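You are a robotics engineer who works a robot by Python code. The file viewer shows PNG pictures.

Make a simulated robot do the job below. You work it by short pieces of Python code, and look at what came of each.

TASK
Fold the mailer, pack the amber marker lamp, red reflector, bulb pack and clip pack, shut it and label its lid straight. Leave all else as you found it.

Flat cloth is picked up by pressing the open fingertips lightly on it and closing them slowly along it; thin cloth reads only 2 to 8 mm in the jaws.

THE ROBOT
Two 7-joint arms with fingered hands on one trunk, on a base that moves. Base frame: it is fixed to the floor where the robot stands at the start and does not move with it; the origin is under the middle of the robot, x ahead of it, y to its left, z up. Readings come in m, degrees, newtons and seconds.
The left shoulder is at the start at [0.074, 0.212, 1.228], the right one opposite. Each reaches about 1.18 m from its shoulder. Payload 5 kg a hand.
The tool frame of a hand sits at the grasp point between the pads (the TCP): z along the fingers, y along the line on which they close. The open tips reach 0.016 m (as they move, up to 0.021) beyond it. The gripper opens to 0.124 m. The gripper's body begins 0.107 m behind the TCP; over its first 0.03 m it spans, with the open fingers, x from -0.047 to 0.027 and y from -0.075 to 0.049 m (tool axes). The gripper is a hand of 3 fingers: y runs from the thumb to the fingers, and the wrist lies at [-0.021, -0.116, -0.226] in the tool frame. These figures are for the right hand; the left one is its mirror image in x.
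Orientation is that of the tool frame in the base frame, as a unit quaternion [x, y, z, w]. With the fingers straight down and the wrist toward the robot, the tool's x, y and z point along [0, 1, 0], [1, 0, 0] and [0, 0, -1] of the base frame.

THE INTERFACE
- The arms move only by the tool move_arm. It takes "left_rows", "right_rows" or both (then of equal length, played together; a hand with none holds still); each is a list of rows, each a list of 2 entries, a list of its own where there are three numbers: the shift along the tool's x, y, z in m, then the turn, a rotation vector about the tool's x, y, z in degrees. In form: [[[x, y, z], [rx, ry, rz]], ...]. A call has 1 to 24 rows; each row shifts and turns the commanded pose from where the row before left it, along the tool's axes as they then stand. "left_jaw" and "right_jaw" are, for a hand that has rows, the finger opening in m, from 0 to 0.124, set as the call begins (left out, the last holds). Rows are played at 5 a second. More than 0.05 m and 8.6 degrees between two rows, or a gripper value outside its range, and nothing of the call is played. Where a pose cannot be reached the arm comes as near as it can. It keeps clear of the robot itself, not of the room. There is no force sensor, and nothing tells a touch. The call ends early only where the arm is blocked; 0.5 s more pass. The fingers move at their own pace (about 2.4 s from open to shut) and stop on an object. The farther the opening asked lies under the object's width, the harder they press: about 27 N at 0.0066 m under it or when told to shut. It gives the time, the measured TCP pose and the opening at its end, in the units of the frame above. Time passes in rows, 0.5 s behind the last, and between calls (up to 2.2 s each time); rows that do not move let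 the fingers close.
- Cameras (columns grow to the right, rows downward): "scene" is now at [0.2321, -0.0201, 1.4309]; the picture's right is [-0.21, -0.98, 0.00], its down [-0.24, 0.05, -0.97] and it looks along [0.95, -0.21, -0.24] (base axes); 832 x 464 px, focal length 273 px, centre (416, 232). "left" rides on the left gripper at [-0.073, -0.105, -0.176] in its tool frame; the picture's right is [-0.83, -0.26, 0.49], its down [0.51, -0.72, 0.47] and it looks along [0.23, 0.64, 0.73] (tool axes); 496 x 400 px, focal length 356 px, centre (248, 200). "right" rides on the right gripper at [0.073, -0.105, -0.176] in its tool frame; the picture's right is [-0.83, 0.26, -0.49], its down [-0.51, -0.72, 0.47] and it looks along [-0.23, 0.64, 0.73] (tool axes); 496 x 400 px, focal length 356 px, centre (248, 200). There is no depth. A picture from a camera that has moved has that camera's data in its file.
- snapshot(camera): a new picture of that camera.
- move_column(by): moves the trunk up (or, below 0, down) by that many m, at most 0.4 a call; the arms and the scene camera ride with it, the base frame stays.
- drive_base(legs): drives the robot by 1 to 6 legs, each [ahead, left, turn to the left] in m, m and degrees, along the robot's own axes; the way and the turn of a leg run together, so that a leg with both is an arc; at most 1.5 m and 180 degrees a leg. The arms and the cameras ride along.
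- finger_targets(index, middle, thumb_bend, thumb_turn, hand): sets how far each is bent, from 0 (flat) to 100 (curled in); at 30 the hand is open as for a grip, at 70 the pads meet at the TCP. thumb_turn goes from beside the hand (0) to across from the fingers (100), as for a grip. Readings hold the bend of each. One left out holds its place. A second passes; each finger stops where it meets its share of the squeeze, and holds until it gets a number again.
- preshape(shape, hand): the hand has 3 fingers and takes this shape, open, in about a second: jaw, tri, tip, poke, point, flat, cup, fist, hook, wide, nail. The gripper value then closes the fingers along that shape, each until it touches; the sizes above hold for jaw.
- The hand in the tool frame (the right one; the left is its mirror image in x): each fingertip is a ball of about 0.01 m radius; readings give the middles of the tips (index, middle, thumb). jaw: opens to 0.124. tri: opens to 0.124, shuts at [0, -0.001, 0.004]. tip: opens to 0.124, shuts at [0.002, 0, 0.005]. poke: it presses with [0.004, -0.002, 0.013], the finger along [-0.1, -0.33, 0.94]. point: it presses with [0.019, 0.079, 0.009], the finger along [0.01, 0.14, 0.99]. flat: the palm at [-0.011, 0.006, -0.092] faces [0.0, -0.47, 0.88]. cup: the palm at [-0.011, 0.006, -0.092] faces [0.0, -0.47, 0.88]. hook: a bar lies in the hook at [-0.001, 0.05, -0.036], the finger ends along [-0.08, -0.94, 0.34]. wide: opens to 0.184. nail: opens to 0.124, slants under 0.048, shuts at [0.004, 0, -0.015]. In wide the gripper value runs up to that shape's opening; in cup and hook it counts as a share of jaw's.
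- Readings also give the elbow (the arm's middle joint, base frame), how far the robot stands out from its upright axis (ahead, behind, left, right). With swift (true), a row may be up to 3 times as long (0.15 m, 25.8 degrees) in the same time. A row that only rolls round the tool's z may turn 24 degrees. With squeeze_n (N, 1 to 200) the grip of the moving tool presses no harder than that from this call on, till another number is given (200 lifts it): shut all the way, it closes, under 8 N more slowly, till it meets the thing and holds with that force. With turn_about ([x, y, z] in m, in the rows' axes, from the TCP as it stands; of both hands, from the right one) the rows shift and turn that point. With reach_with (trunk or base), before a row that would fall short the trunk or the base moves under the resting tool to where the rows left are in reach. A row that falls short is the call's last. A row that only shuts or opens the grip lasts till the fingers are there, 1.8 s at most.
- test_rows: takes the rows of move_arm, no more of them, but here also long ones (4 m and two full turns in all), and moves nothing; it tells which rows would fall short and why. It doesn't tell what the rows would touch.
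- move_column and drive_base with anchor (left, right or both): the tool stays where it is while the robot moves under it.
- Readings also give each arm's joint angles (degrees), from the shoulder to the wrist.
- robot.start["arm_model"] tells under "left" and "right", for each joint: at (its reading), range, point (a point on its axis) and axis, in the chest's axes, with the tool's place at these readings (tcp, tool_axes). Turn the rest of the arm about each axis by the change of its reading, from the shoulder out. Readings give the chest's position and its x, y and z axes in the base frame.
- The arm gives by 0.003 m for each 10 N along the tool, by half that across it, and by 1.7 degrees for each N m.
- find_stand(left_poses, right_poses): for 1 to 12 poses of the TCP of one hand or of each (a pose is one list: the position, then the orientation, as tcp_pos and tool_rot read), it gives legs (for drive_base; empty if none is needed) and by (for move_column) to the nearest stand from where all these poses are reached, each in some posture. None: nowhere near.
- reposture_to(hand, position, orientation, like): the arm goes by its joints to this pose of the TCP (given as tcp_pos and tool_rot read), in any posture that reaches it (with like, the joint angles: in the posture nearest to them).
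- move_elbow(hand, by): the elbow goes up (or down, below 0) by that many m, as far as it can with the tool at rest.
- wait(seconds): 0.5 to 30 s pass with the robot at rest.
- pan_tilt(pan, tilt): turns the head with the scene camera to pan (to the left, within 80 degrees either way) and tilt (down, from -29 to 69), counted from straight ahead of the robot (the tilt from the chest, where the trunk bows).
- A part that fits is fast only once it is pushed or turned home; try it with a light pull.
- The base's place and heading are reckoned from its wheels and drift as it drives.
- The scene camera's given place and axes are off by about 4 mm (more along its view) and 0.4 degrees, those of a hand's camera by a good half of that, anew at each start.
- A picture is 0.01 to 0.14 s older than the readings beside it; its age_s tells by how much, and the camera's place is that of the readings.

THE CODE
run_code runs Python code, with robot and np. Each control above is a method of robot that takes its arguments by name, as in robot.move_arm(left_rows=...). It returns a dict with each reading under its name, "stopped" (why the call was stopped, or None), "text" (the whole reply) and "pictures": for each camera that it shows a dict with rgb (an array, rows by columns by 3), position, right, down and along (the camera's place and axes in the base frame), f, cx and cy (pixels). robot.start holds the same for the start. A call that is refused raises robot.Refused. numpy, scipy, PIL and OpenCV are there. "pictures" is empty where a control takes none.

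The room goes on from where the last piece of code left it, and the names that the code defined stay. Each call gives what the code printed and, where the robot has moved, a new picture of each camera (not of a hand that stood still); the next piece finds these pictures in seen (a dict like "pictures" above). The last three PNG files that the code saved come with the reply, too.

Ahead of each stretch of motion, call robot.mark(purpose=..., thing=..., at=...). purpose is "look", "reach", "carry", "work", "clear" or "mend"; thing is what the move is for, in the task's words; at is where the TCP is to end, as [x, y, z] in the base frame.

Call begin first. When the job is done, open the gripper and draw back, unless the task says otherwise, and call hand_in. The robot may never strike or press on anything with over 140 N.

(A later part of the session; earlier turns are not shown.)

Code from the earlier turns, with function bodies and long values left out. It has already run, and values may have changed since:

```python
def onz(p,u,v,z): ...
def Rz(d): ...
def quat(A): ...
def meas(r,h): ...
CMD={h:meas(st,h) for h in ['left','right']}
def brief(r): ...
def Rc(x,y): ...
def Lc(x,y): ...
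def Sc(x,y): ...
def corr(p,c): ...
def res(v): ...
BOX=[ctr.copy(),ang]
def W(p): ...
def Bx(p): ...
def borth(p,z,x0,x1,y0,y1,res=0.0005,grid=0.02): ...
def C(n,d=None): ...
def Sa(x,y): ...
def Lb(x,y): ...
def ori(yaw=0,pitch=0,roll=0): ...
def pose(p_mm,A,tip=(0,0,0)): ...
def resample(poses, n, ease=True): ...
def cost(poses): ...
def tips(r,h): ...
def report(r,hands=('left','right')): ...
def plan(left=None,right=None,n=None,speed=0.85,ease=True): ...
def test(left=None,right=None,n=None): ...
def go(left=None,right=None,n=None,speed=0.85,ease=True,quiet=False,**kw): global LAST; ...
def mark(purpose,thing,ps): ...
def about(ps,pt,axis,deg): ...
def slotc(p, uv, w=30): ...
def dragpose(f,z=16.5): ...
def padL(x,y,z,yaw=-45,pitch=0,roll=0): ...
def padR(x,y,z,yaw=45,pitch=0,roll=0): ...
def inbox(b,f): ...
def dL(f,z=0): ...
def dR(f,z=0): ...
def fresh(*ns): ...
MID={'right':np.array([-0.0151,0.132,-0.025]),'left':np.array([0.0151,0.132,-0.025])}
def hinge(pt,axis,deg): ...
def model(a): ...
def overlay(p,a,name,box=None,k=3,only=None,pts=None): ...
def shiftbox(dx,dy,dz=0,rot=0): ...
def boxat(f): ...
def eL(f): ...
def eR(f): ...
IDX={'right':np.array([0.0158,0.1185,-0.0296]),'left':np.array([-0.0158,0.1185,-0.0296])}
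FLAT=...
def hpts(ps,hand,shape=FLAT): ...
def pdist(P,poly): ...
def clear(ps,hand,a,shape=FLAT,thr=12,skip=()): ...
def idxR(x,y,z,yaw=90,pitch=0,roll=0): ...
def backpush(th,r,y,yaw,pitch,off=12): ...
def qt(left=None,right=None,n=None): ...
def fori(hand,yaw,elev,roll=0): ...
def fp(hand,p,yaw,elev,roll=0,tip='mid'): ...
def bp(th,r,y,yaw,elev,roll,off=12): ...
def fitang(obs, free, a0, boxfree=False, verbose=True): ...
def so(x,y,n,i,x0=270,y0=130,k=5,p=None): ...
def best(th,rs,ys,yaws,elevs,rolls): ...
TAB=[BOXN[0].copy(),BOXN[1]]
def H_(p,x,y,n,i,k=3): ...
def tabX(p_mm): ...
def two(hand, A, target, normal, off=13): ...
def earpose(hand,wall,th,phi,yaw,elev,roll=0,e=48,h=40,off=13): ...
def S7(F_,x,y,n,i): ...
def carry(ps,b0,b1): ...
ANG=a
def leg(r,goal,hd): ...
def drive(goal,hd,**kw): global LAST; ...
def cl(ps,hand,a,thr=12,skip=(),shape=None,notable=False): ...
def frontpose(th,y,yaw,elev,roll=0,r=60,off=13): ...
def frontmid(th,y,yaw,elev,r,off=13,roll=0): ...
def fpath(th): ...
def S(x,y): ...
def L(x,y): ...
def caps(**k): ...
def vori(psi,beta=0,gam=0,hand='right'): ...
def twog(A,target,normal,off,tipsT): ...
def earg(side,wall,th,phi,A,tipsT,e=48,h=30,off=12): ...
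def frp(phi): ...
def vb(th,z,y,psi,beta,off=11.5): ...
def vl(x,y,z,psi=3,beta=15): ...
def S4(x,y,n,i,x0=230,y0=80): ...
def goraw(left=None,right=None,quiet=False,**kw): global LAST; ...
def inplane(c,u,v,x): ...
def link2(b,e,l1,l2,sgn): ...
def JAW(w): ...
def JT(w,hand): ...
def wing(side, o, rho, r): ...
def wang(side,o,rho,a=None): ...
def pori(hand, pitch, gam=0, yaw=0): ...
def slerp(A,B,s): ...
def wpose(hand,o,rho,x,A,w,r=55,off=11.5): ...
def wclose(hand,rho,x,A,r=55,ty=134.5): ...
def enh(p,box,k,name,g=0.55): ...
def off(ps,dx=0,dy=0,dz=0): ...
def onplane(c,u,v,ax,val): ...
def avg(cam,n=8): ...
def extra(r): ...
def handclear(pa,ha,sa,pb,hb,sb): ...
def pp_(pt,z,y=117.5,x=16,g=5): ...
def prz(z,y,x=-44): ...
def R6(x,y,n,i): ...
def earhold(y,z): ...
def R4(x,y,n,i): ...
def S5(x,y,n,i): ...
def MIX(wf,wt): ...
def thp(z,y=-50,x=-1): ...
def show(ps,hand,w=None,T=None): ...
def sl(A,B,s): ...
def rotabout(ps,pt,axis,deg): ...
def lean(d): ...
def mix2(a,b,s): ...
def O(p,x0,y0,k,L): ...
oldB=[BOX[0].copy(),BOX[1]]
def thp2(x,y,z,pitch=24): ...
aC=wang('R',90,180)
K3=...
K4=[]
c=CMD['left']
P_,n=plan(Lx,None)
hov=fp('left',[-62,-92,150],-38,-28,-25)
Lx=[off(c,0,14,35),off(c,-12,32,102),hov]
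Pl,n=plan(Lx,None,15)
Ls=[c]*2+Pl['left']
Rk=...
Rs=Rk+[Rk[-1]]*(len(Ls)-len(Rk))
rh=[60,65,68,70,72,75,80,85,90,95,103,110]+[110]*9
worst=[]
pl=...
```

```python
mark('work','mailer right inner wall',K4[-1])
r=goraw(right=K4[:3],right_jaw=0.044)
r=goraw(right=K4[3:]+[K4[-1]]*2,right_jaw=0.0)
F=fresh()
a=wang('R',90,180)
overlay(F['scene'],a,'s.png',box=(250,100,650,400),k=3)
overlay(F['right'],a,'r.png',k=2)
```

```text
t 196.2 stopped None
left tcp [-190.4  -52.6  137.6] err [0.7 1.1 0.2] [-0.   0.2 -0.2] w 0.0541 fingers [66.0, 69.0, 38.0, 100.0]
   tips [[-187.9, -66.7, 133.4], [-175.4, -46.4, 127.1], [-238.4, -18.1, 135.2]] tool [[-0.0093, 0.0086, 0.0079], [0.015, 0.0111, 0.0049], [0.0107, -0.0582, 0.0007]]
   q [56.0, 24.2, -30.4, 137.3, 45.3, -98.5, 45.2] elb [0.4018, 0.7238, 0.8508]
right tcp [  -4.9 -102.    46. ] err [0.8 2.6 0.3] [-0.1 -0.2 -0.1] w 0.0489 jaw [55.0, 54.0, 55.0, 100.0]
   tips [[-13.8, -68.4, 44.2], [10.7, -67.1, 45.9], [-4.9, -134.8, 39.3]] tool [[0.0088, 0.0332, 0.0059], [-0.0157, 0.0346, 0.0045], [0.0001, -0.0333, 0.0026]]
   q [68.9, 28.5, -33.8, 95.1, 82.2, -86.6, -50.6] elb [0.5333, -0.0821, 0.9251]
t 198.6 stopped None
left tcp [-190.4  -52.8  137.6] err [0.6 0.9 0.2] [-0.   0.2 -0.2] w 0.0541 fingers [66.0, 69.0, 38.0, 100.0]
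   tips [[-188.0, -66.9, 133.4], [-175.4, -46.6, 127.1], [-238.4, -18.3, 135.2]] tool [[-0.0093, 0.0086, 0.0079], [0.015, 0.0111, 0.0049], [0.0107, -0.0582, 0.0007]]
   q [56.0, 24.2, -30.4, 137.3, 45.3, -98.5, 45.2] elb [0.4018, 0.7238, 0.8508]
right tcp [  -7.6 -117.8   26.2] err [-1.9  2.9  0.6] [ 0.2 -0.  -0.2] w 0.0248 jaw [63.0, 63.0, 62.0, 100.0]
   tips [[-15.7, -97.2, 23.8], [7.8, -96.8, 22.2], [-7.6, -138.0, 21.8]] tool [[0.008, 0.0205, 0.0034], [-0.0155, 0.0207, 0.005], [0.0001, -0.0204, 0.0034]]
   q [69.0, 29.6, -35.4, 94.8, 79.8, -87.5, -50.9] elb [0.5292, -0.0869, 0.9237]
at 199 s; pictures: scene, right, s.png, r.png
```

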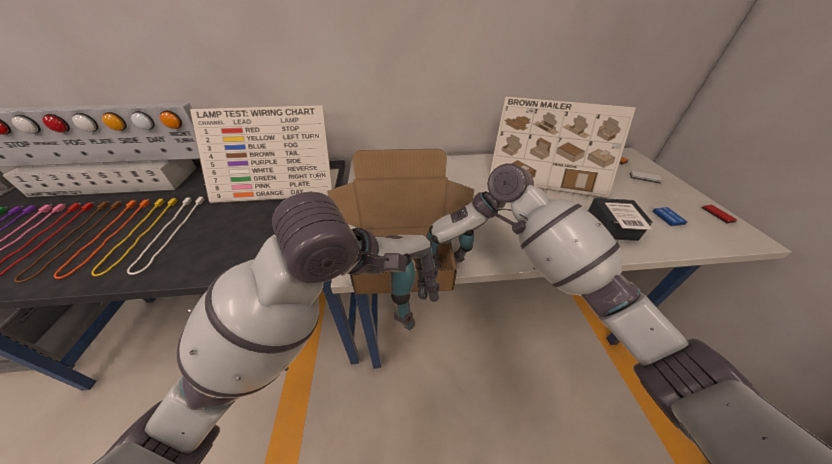

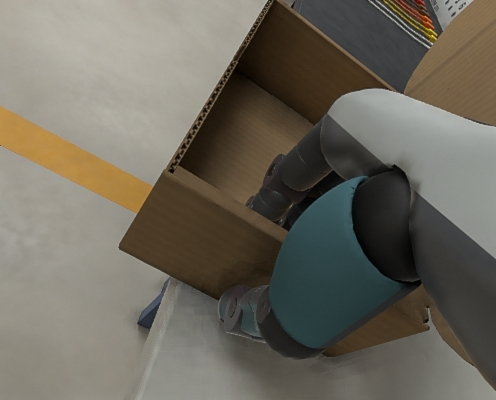

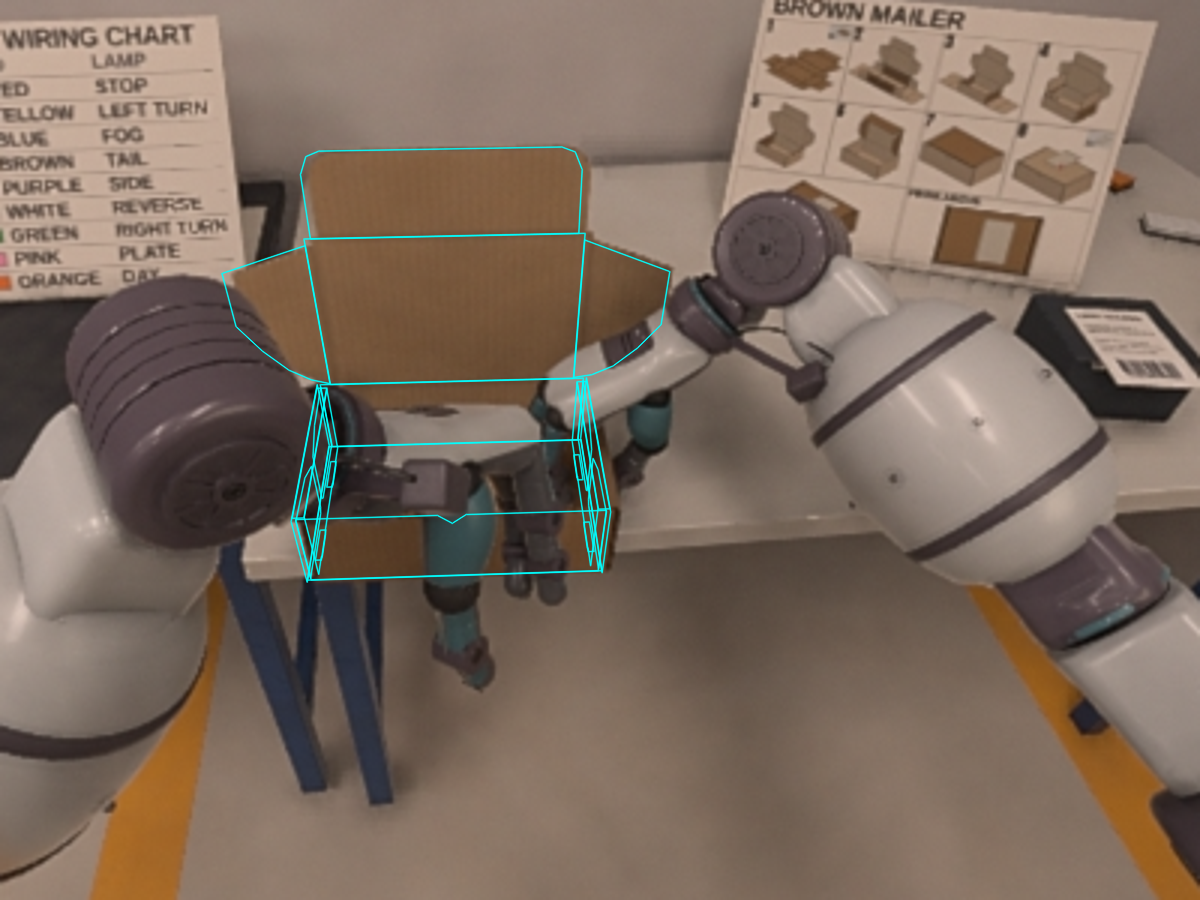

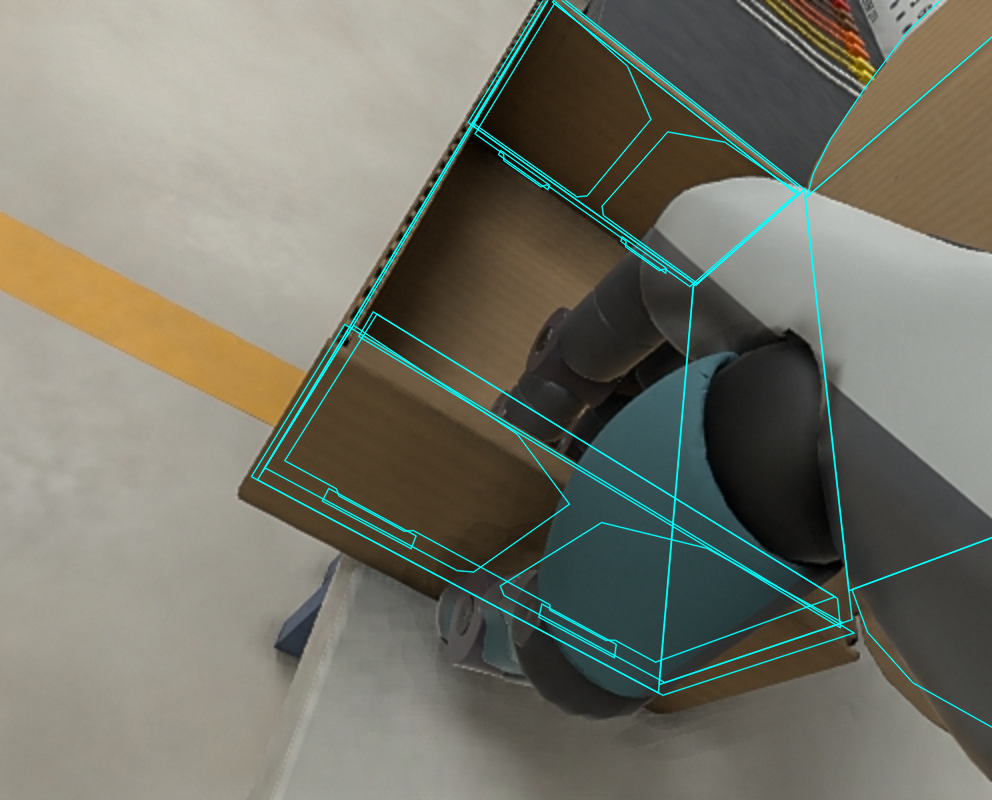

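```python
mark('reach','mailer right wall top',fp('left',[-32,-120,90],-38,-32,-25))
r=robot.preshape(shape='flat',hand='left');LAST=r
report(r)
S_=avg('scene',4);R_=avg('right',4);L_=avg('left',4)
enh(S_,(310,140,510,300),6,'s.png')
enh(R_,(100,0,496,400),3,'r.png')
enh(L_,(100,20,400,320),3,'l.png')
```

```text
t 199.8 stopped None
left tcp [-190.2  -52.9  137.7] err [0.8 0.8 0.3] [-0.1  0.  -0.4] w 0.119 flat [4.0, 5.0, 33.0, 19.0]
   tips [[-90.1, -107.3, 161.9], [-69.1, -89.8, 142.8], [-145.6, -113.2, 208.1]] tool [[-0.0151, 0.1128, -0.0247], [0.0151, 0.1247, -0.0167], [-0.0592, 0.0638, -0.0548]]
   q [56.0, 24.2, -30.4, 137.3, 45.3, -98.6, 45.2] elb [0.4018, 0.7238, 0.8508]
right tcp [  -7.5 -118.    26.1] err [-1.8  2.7  0.5] [ 0.2  0.1 -0.3] w 0.015 jaw [69.0, 68.0, 66.0, 100.0]
   tips [[-15.8, -104.6, 24.1], [7.9, -103.9, 23.8], [-8.3, -128.1, 24.7]] tool [[0.0082, 0.0134, 0.0027], [-0.0155, 0.0139, 0.003], [0.0008, -0.0101, 0.0009]]
   q [69.0, 29.6, -35.4, 94.8, 79.8, -87.5, -50.8] elb [0.5292, -0.0869, 0.9237]
at 200 s; pictures: scene, right, left, s.png, r.png, l.png
```

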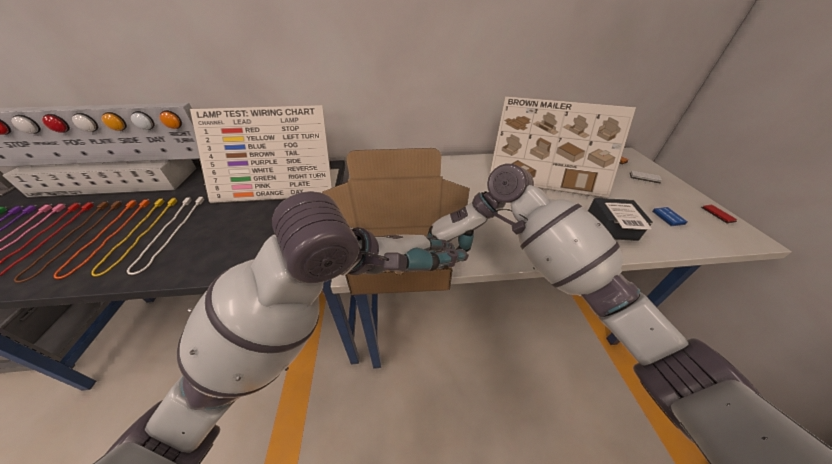

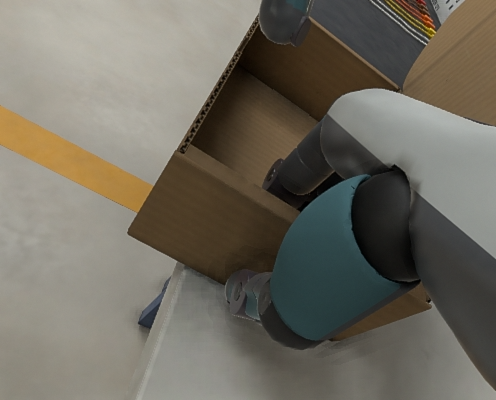

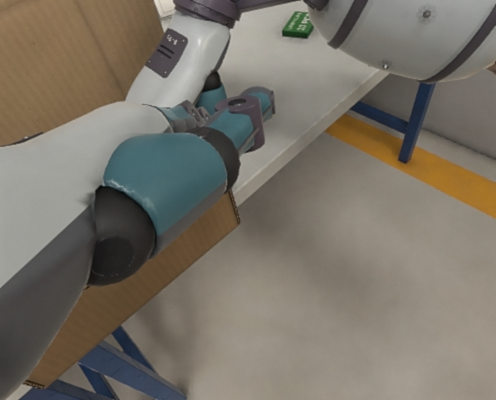

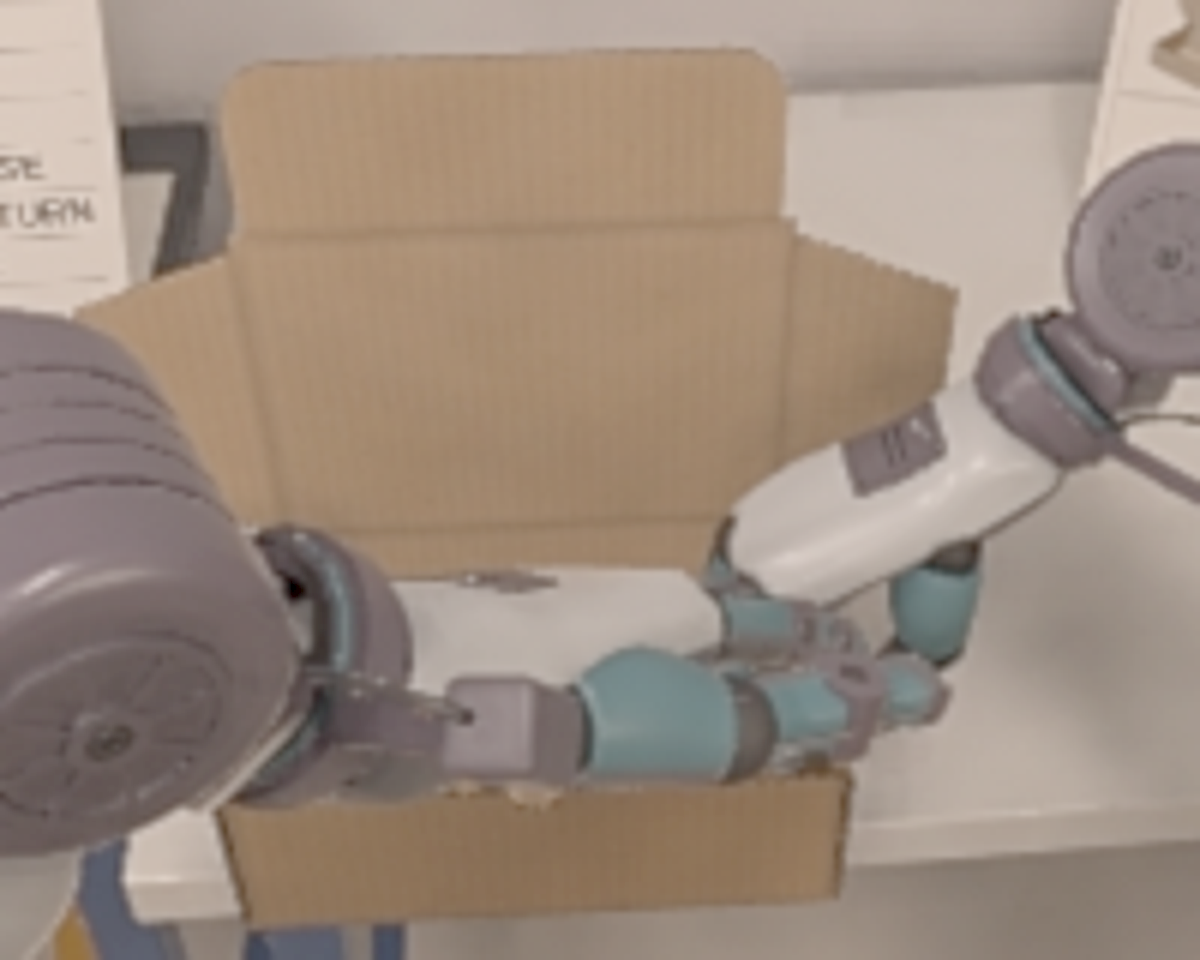

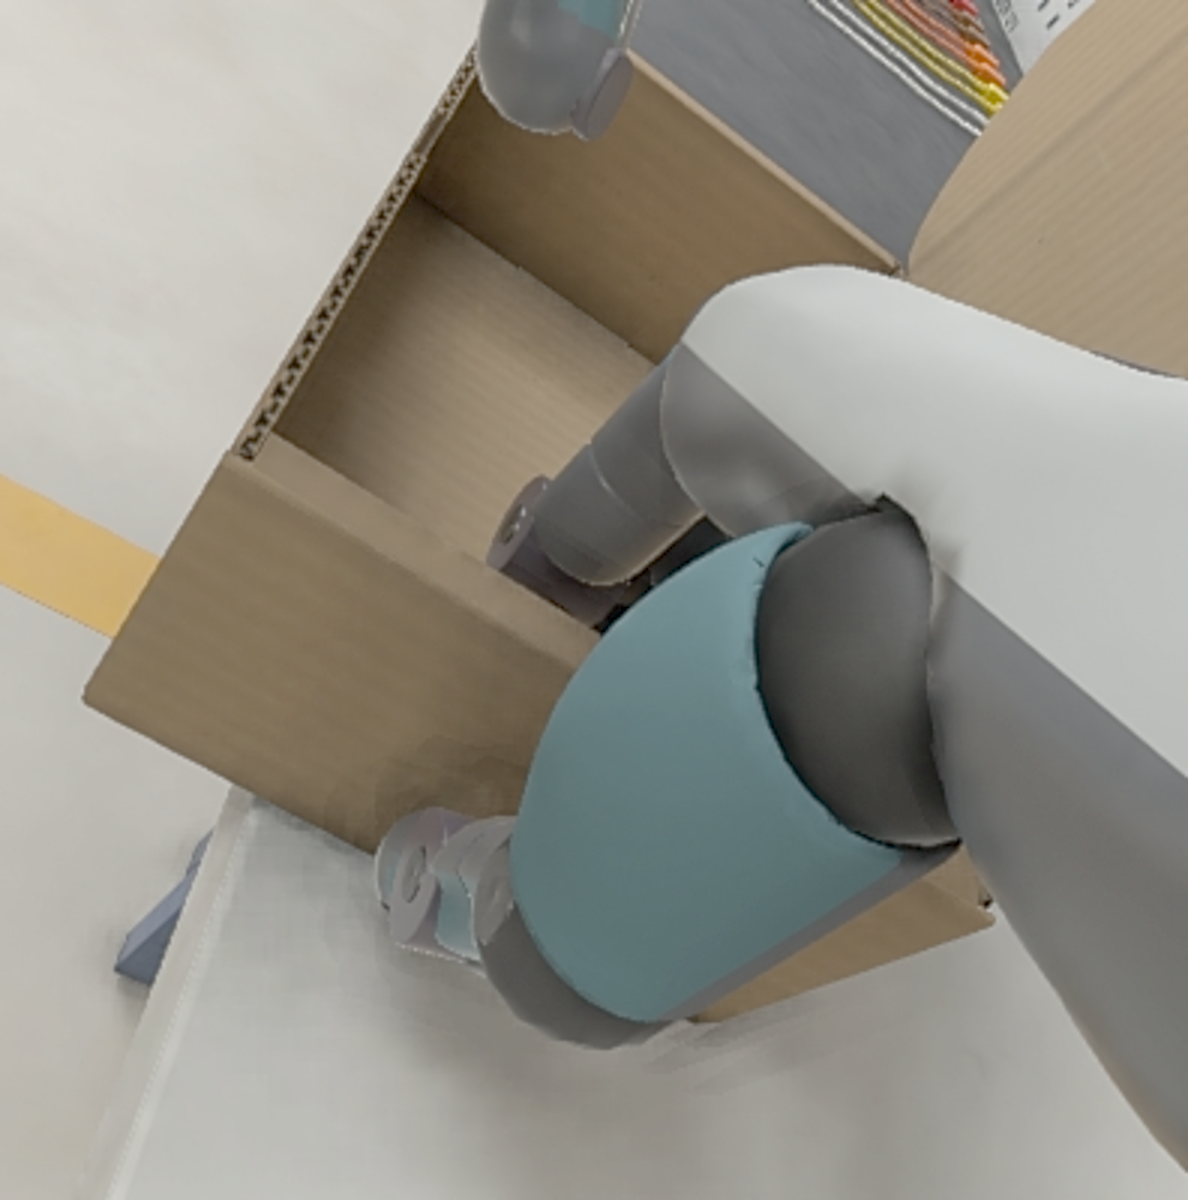

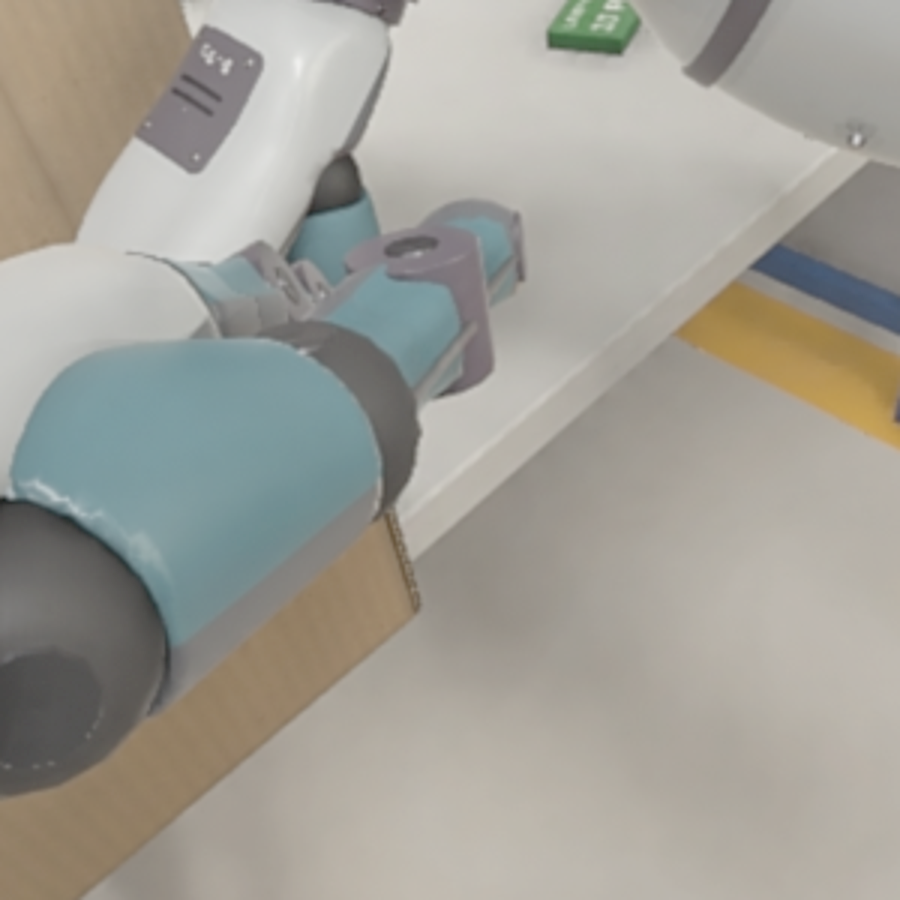

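```python
obs=O(S_,310,140,6,[(248,926,'front',0),(836,899,'front',6),(852,772,'oR',1),(229,250,'lid',1),(795,219,'lid',2),(958,290,'dR',5),(75,315,'dL',5)])
obs+=O(R_,100,0,3,[(84,697,'oR',0),(228,453,'oR',1),(993,922,'oR',2),(903,272,'back',1)])
obs+=O(L_,100,20,3,[(420,607,'oR',0)])
a0=wang('R',90,180)
a1,b1=fitang(obs,['back','dR','oR'],a0,boxfree=True)
BOX[:]=b1
F=fresh()
overlay(F['right'],a0,'r.png',k=2)
overlay(F['left'],a0,'l.png',k=2)
print(tips(LAST,'right').round(1))
for uv in ((245,462),(272,433),(600,633),(575,672)):
    print(uv,(Bx(onz(R_,100+uv[0]/3,uv[1]/3,BOX[0][2]+0.079))*1000).round(1))
```

```text
{'back': np.float64(90.6), 'dR': np.float64(-1.3), 'oR': np.float64(91.4), 'dx': np.float64(0.3), 'dy': np.float64(2.8), 'rot': np.float64(0.2)} res [ 0.3 -0.9 -1.7  0.2 -1.1  1.7  0.5 -1.4  0.6  1.7  1.1 -0.4 -1.3 -0.7 -0.5  0.8  0.7  1.2 -0.3 -0.3  1.6 -2.   1.3  2.4]
[[ -16.5 -107.3   24.1]
 [   7.2 -106.8   23.8]
 [  -9.  -130.9   24.7]]
(245, 462) [ -76.8 -120.5   79. ]
(272, 433) [ -75.5 -112.1   79. ]
(600, 633) [ -12.9 -111.3   79. ]
(575, 672) [ -16.  -122.1   79. ]
at 200 s; pictures: r.png, l.png
```

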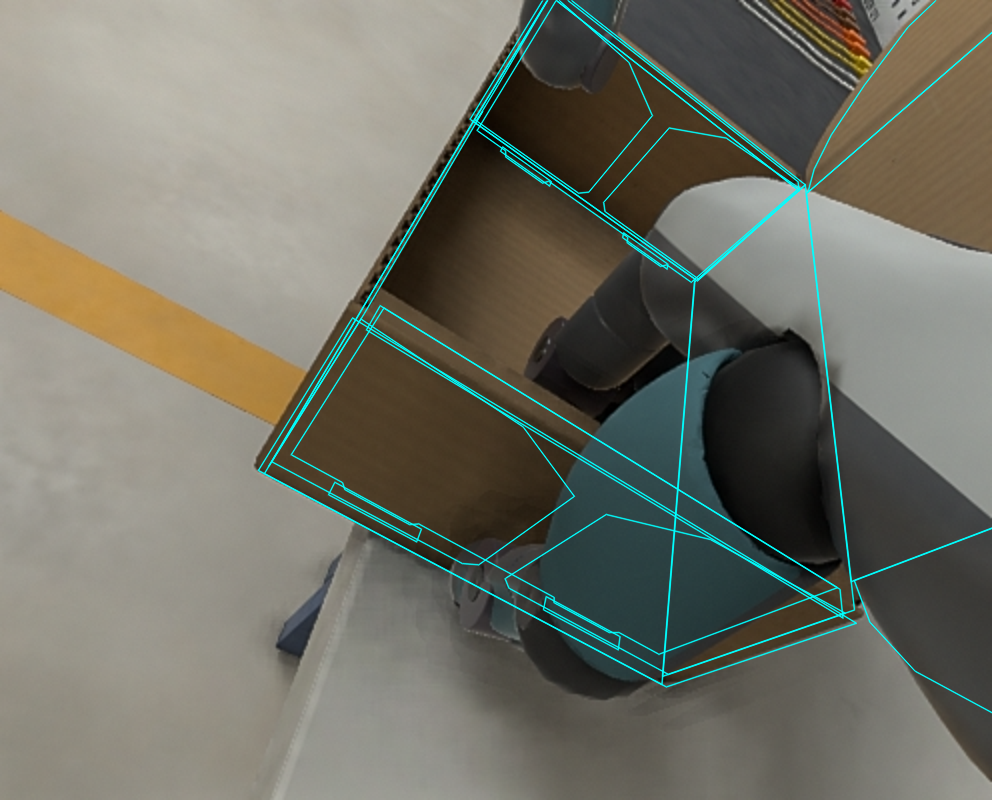

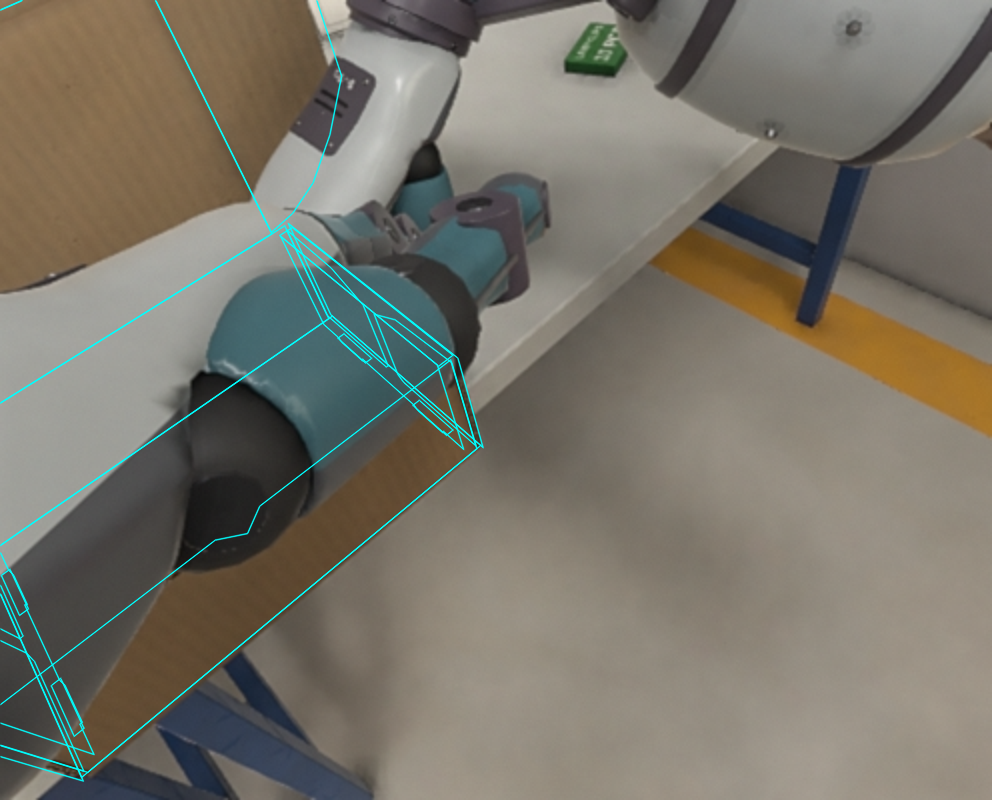

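```python
def PT(z,dx=0,dy=0): return fp('left',[-35+dx,-117+dy,z],-38,-32,-25)
pr=meas(LAST,'right')
for p in (PT(100),PT(89),PT(52,-11,8)): print(handclear(p,'left',FLAT,pr,'right',JAW(13))[0],cl(p,'left',a0,thr=10))
mark('reach','mailer right wall top',PT(96))
rr=off(CMD['right'],0,0,-2)
r=go(left=[PT(115,-8,5),PT(96)],right=[rr],n=5)
F=fresh()
overlay(F['right'],a0,'r.png',k=2,only=('sR','front'),pts=[[-35,-117,79]])
overlay(F['scene'],a0,'s.png',box=(250,100,650,400),k=3,only=('sR','front'))
```

```text
(0, 'mid', 'palmB') []
(5, 'mid', 'palmB') [(2, 'mid', 'oR'), (2, 'mid', 'sR'), (3, 'mid', 'iR'), (6, 'mid', 'eFR')]
(11, 'mid', 'idx1') [(-9, 'idx', 'front'), (-9, 'mid', 'front'), (-8, 'idx', 'eFR'), (-8, 'idx', 'oR'), (-6, 'idx', 'sR'), (-6, 'mid', 'iR')]
rows 5
t 201.3 stopped None
left tcp [-165.6  -78.    92.1] err [-1.1  0.4 -0. ] [ 0.1  0.  -0. ] w 0.119 flat [1.0, 0.0, 70.0, 0.0]
   tips [[-59.1, -133.9, 113.6], [-37.4, -116.1, 94.0], [-109.1, -136.0, 156.4]] tool [[-0.0148, 0.1173, -0.0311], [0.0157, 0.1308, -0.0233], [-0.0509, 0.0691, -0.0577]]
   q [56.2, 22.3, -34.4, 129.9, 42.7, -96.5, 43.1] elb [0.4117, 0.7091, 0.8474]
right tcp [  -5.9 -122.    25. ] err [0.6 1.5 1.4] [ 0.2  0.1 -0.3] w 0.0121 jaw [69.0, 69.0, 67.0, 100.0]
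   tips [[-14.7, -108.7, 21.7], [9.6, -107.9, 22.7], [-6.6, -133.0, 23.0]] tool [[0.0088, 0.0132, 0.004], [-0.0155, 0.0139, 0.003], [0.0007, -0.0111, 0.0015]]
   q [68.9, 29.6, -35.5, 94.7, 79.7, -87.4, -51.0] elb [0.5309, -0.0847, 0.9226]
at 201 s; pictures: scene, left, r.png, s.png
```

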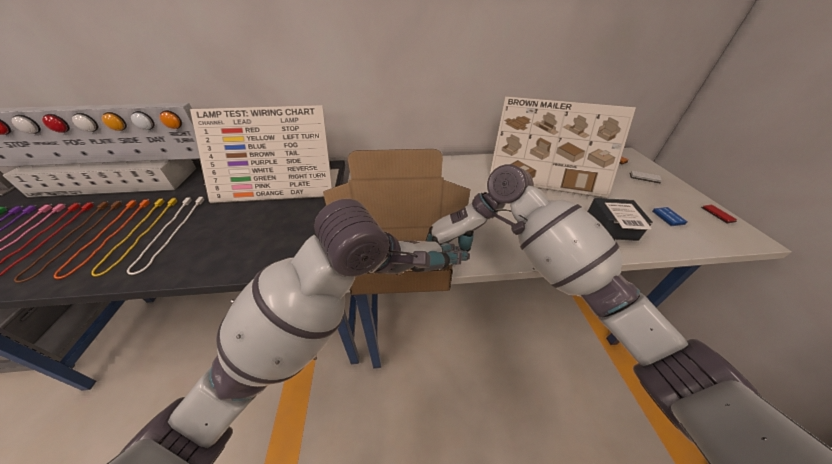

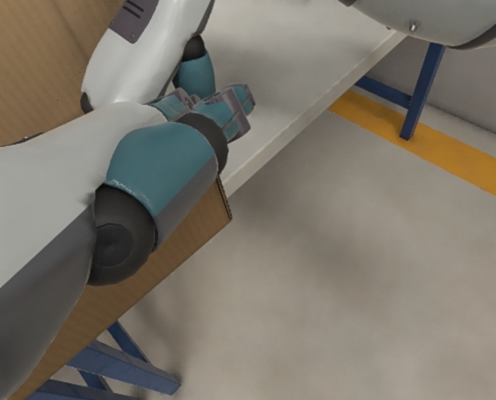

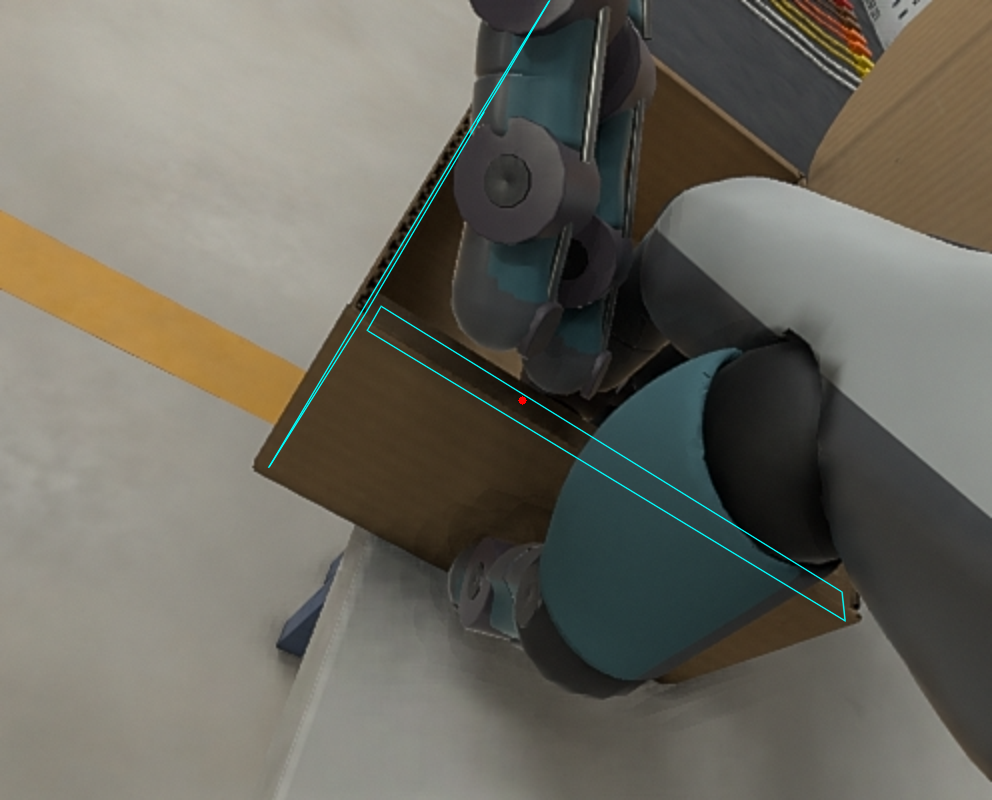

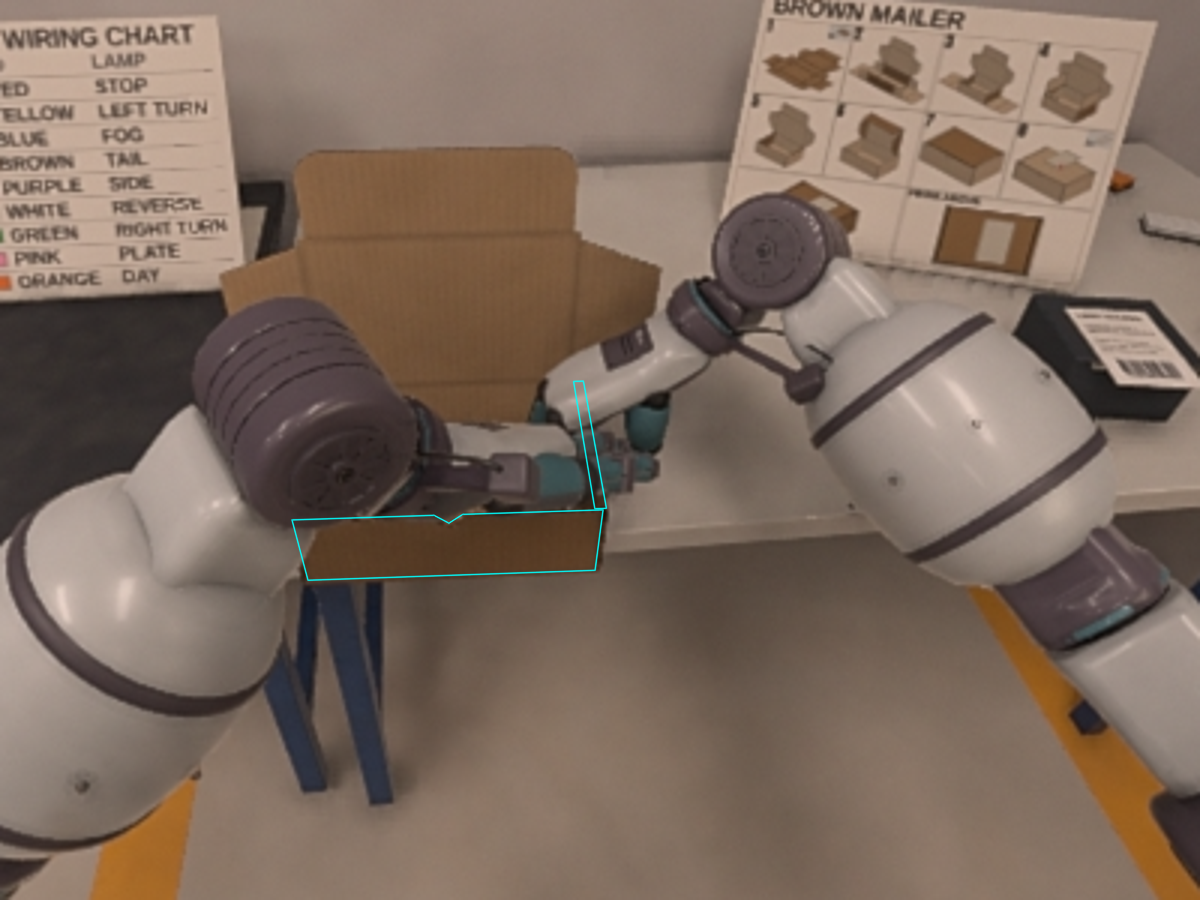

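```python
def PT(z,dx=0,dy=0,roll=-35): return fp('left',[-34+dx,-118+dy,z],-38,-32,roll)
path=[PT(89,0,0,-31),PT(78,-3,2),PT(67,-6,4),PT(56,-9,6)]
print(cl(path[-1],'left',a0,thr=6),qt(left=path))
mark('work','mailer right wall top',path[-1])
r=goraw(left=path+[path[-1]])
F=fresh()
overlay(F['right'],a0,'r.png',k=2,only=('sR','front'),pts=[[-35,-117,79]])
overlay(F['scene'],a0,'s.png',box=(250,100,650,400),k=3,only=('sR','front','lid'))
```

```text
[(-9, 'mid', 'iR'), (-6, 'mid', 'front'), (-5, 'idx', 'oR'), (-4, 'idx', 'sR'), (-3, 'mid', 'eFR'), (-1, 'idx', 'eFR')] (4, 'ok')
t 202.8 stopped None
left tcp [-171.6  -85.1   68.8] err [3.9 0.3 8.5] [-4.1  0.2  1.8] w 0.119 flat [1.0, 0.0, 70.0, 0.0]
   tips [[-60.1, -127.3, 95.8], [-34.0, -117.2, 86.7], [-108.9, -127.7, 139.8]] tool [[-0.0148, 0.1173, -0.0311], [0.0056, 0.1383, -0.0336], [-0.051, 0.0694, -0.058]]
   q [47.9, 22.5, -31.3, 131.2, 39.9, -87.8, 45.4] elb [0.3524, 0.7079, 0.816]
right tcp [  -7.4 -122.4   24.4] err [-1.   1.1  0.8] [ 0.2 -0.  -0.3] w 0.012 jaw [70.0, 69.0, 67.0, 100.0]
   tips [[-15.7, -109.3, 21.8], [8.8, -109.2, 22.3], [-8.1, -133.4, 23.2]] tool [[0.0082, 0.013, 0.0032], [-0.0163, 0.0131, 0.0028], [0.0007, -0.011, 0.0007]]
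   q [68.9, 29.5, -35.5, 94.6, 79.7, -87.4, -51.1] elb [0.5348, -0.0879, 0.9229]
at 203 s; pictures: scene, left, r.png, s.png
```

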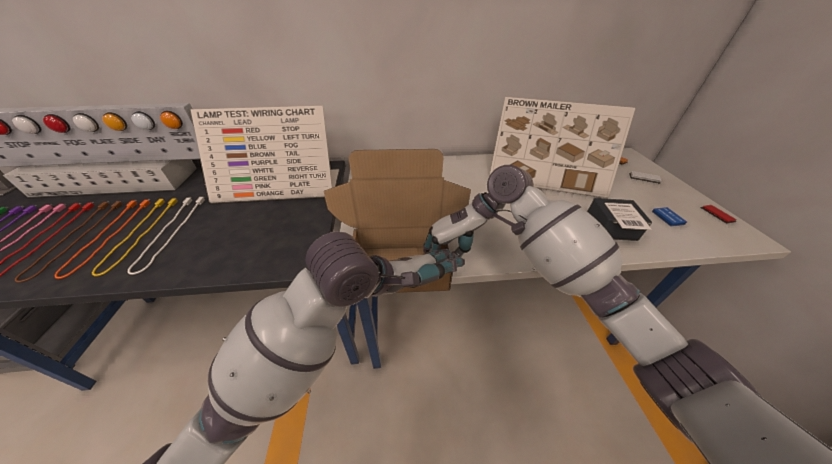

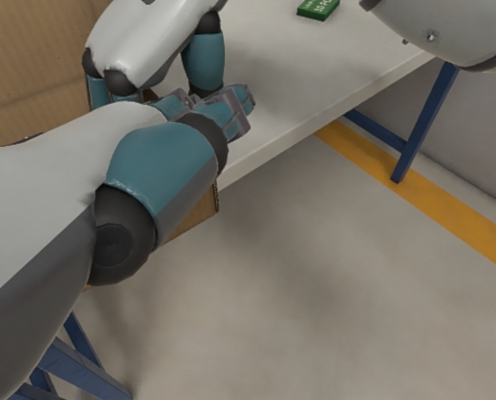

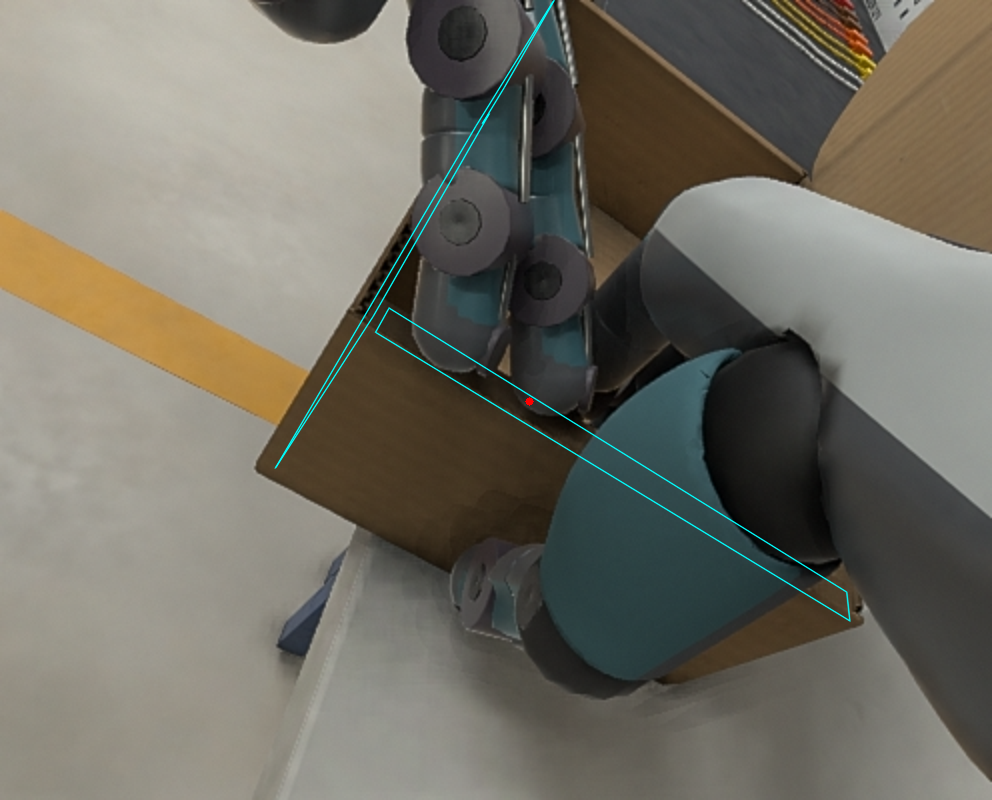

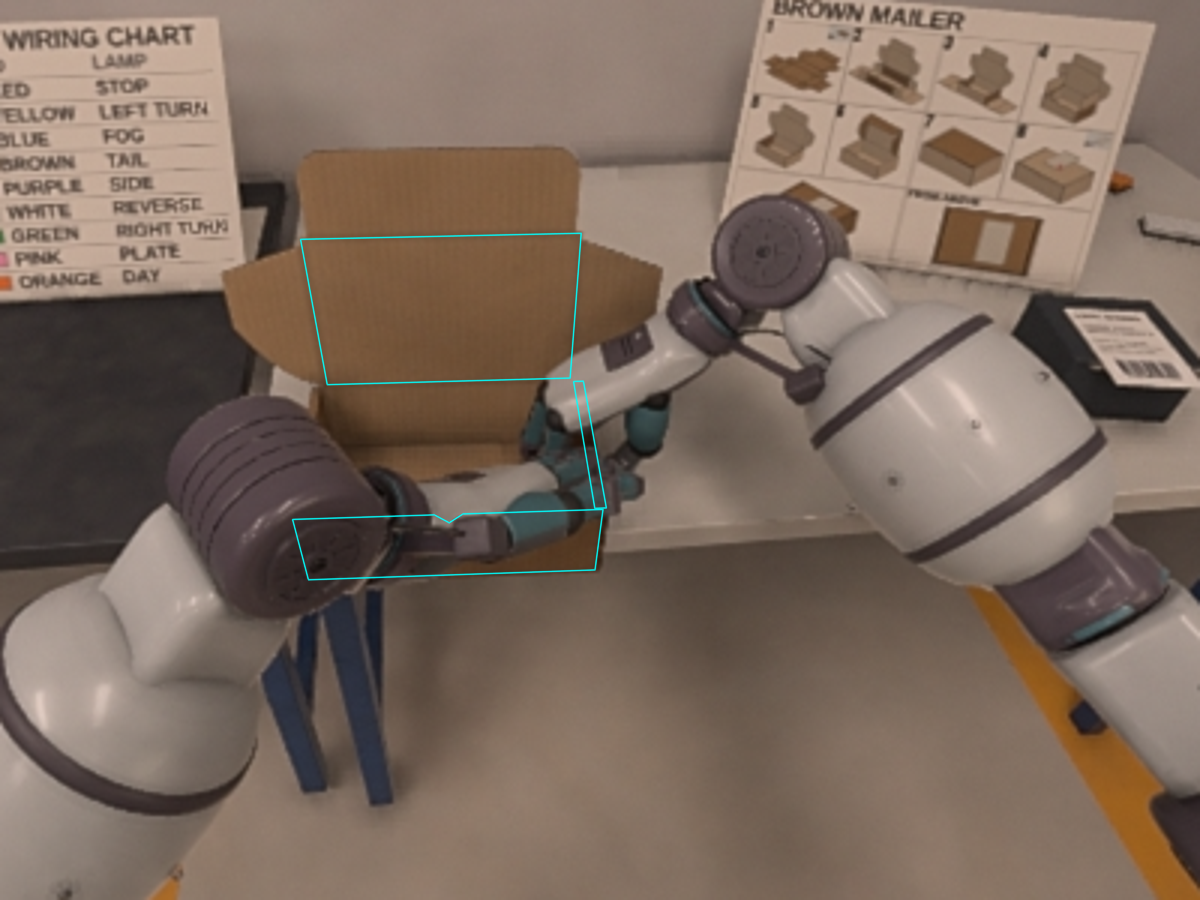

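```python
r=goraw(left=[PT(50,-10,7)],quiet=True);print(tips(r,'left').round(1).tolist())
mark('clear','mailer right wall',CMD['right'])
r=goraw(right=[CMD['right']],right_jaw=0.04,quiet=True);print(r['right_width'],tips(r,'right').round(1).tolist())
r=goraw(left=[PT(65,-6,4),PT(82,-2,1),PT(98,-8,3),PT(112,-25,10)])
F=fresh()
enh(F['right'],(100,0,496,400),3,'r.png')
enh(F['scene'],(310,140,510,300),6,'s.png')
```

```text
[[-61.7, -132.5, 77.6], [-50.7, -106.0, 43.7], [-110.0, -129.1, 121.4]]
0.0397 [[-15.3, -92.0, 21.3], [8.6, -92.5, 21.4], [-7.0, -153.6, 18.4]]
t 206.7 stopped None
left tcp [-190.8  -79.2  115.6] err [ 0.7  2.3 -0.7] [-0.1 -0.2 -0.1] w 0.0001 flat [0.0, 1.0, 70.0, 0.0]
   tips [[-74.6, -121.5, 131.7], [-63.4, -109.4, 111.8], [-123.3, -123.5, 180.9]] tool [[-0.0125, 0.1202, -0.0309], [0.0102, 0.1288, -0.0221], [-0.051, 0.0694, -0.058]]
   q [52.8, 21.0, -30.0, 133.9, 45.3, -97.5, 51.0] elb [0.3882, 0.6994, 0.8296]
right tcp [  -7.  -122.1   24.5] err [-0.5  1.4  0.9] [ 0.2 -0.  -0.3] w 0.0407 jaw [57.0, 57.0, 57.0, 100.0]
   tips [[-14.8, -92.3, 20.7], [8.7, -92.4, 21.2], [-7.5, -153.3, 19.7]] tool [[0.0077, 0.0296, 0.0052], [-0.0158, 0.0294, 0.0047], [0.0006, -0.0314, 0.0033]]
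   q [68.9, 29.6, -35.5, 94.7, 79.7, -87.4, -51.0] elb [0.5307, -0.0883, 0.9234]
at 207 s; pictures: scene, right, left, r.png, s.png
```

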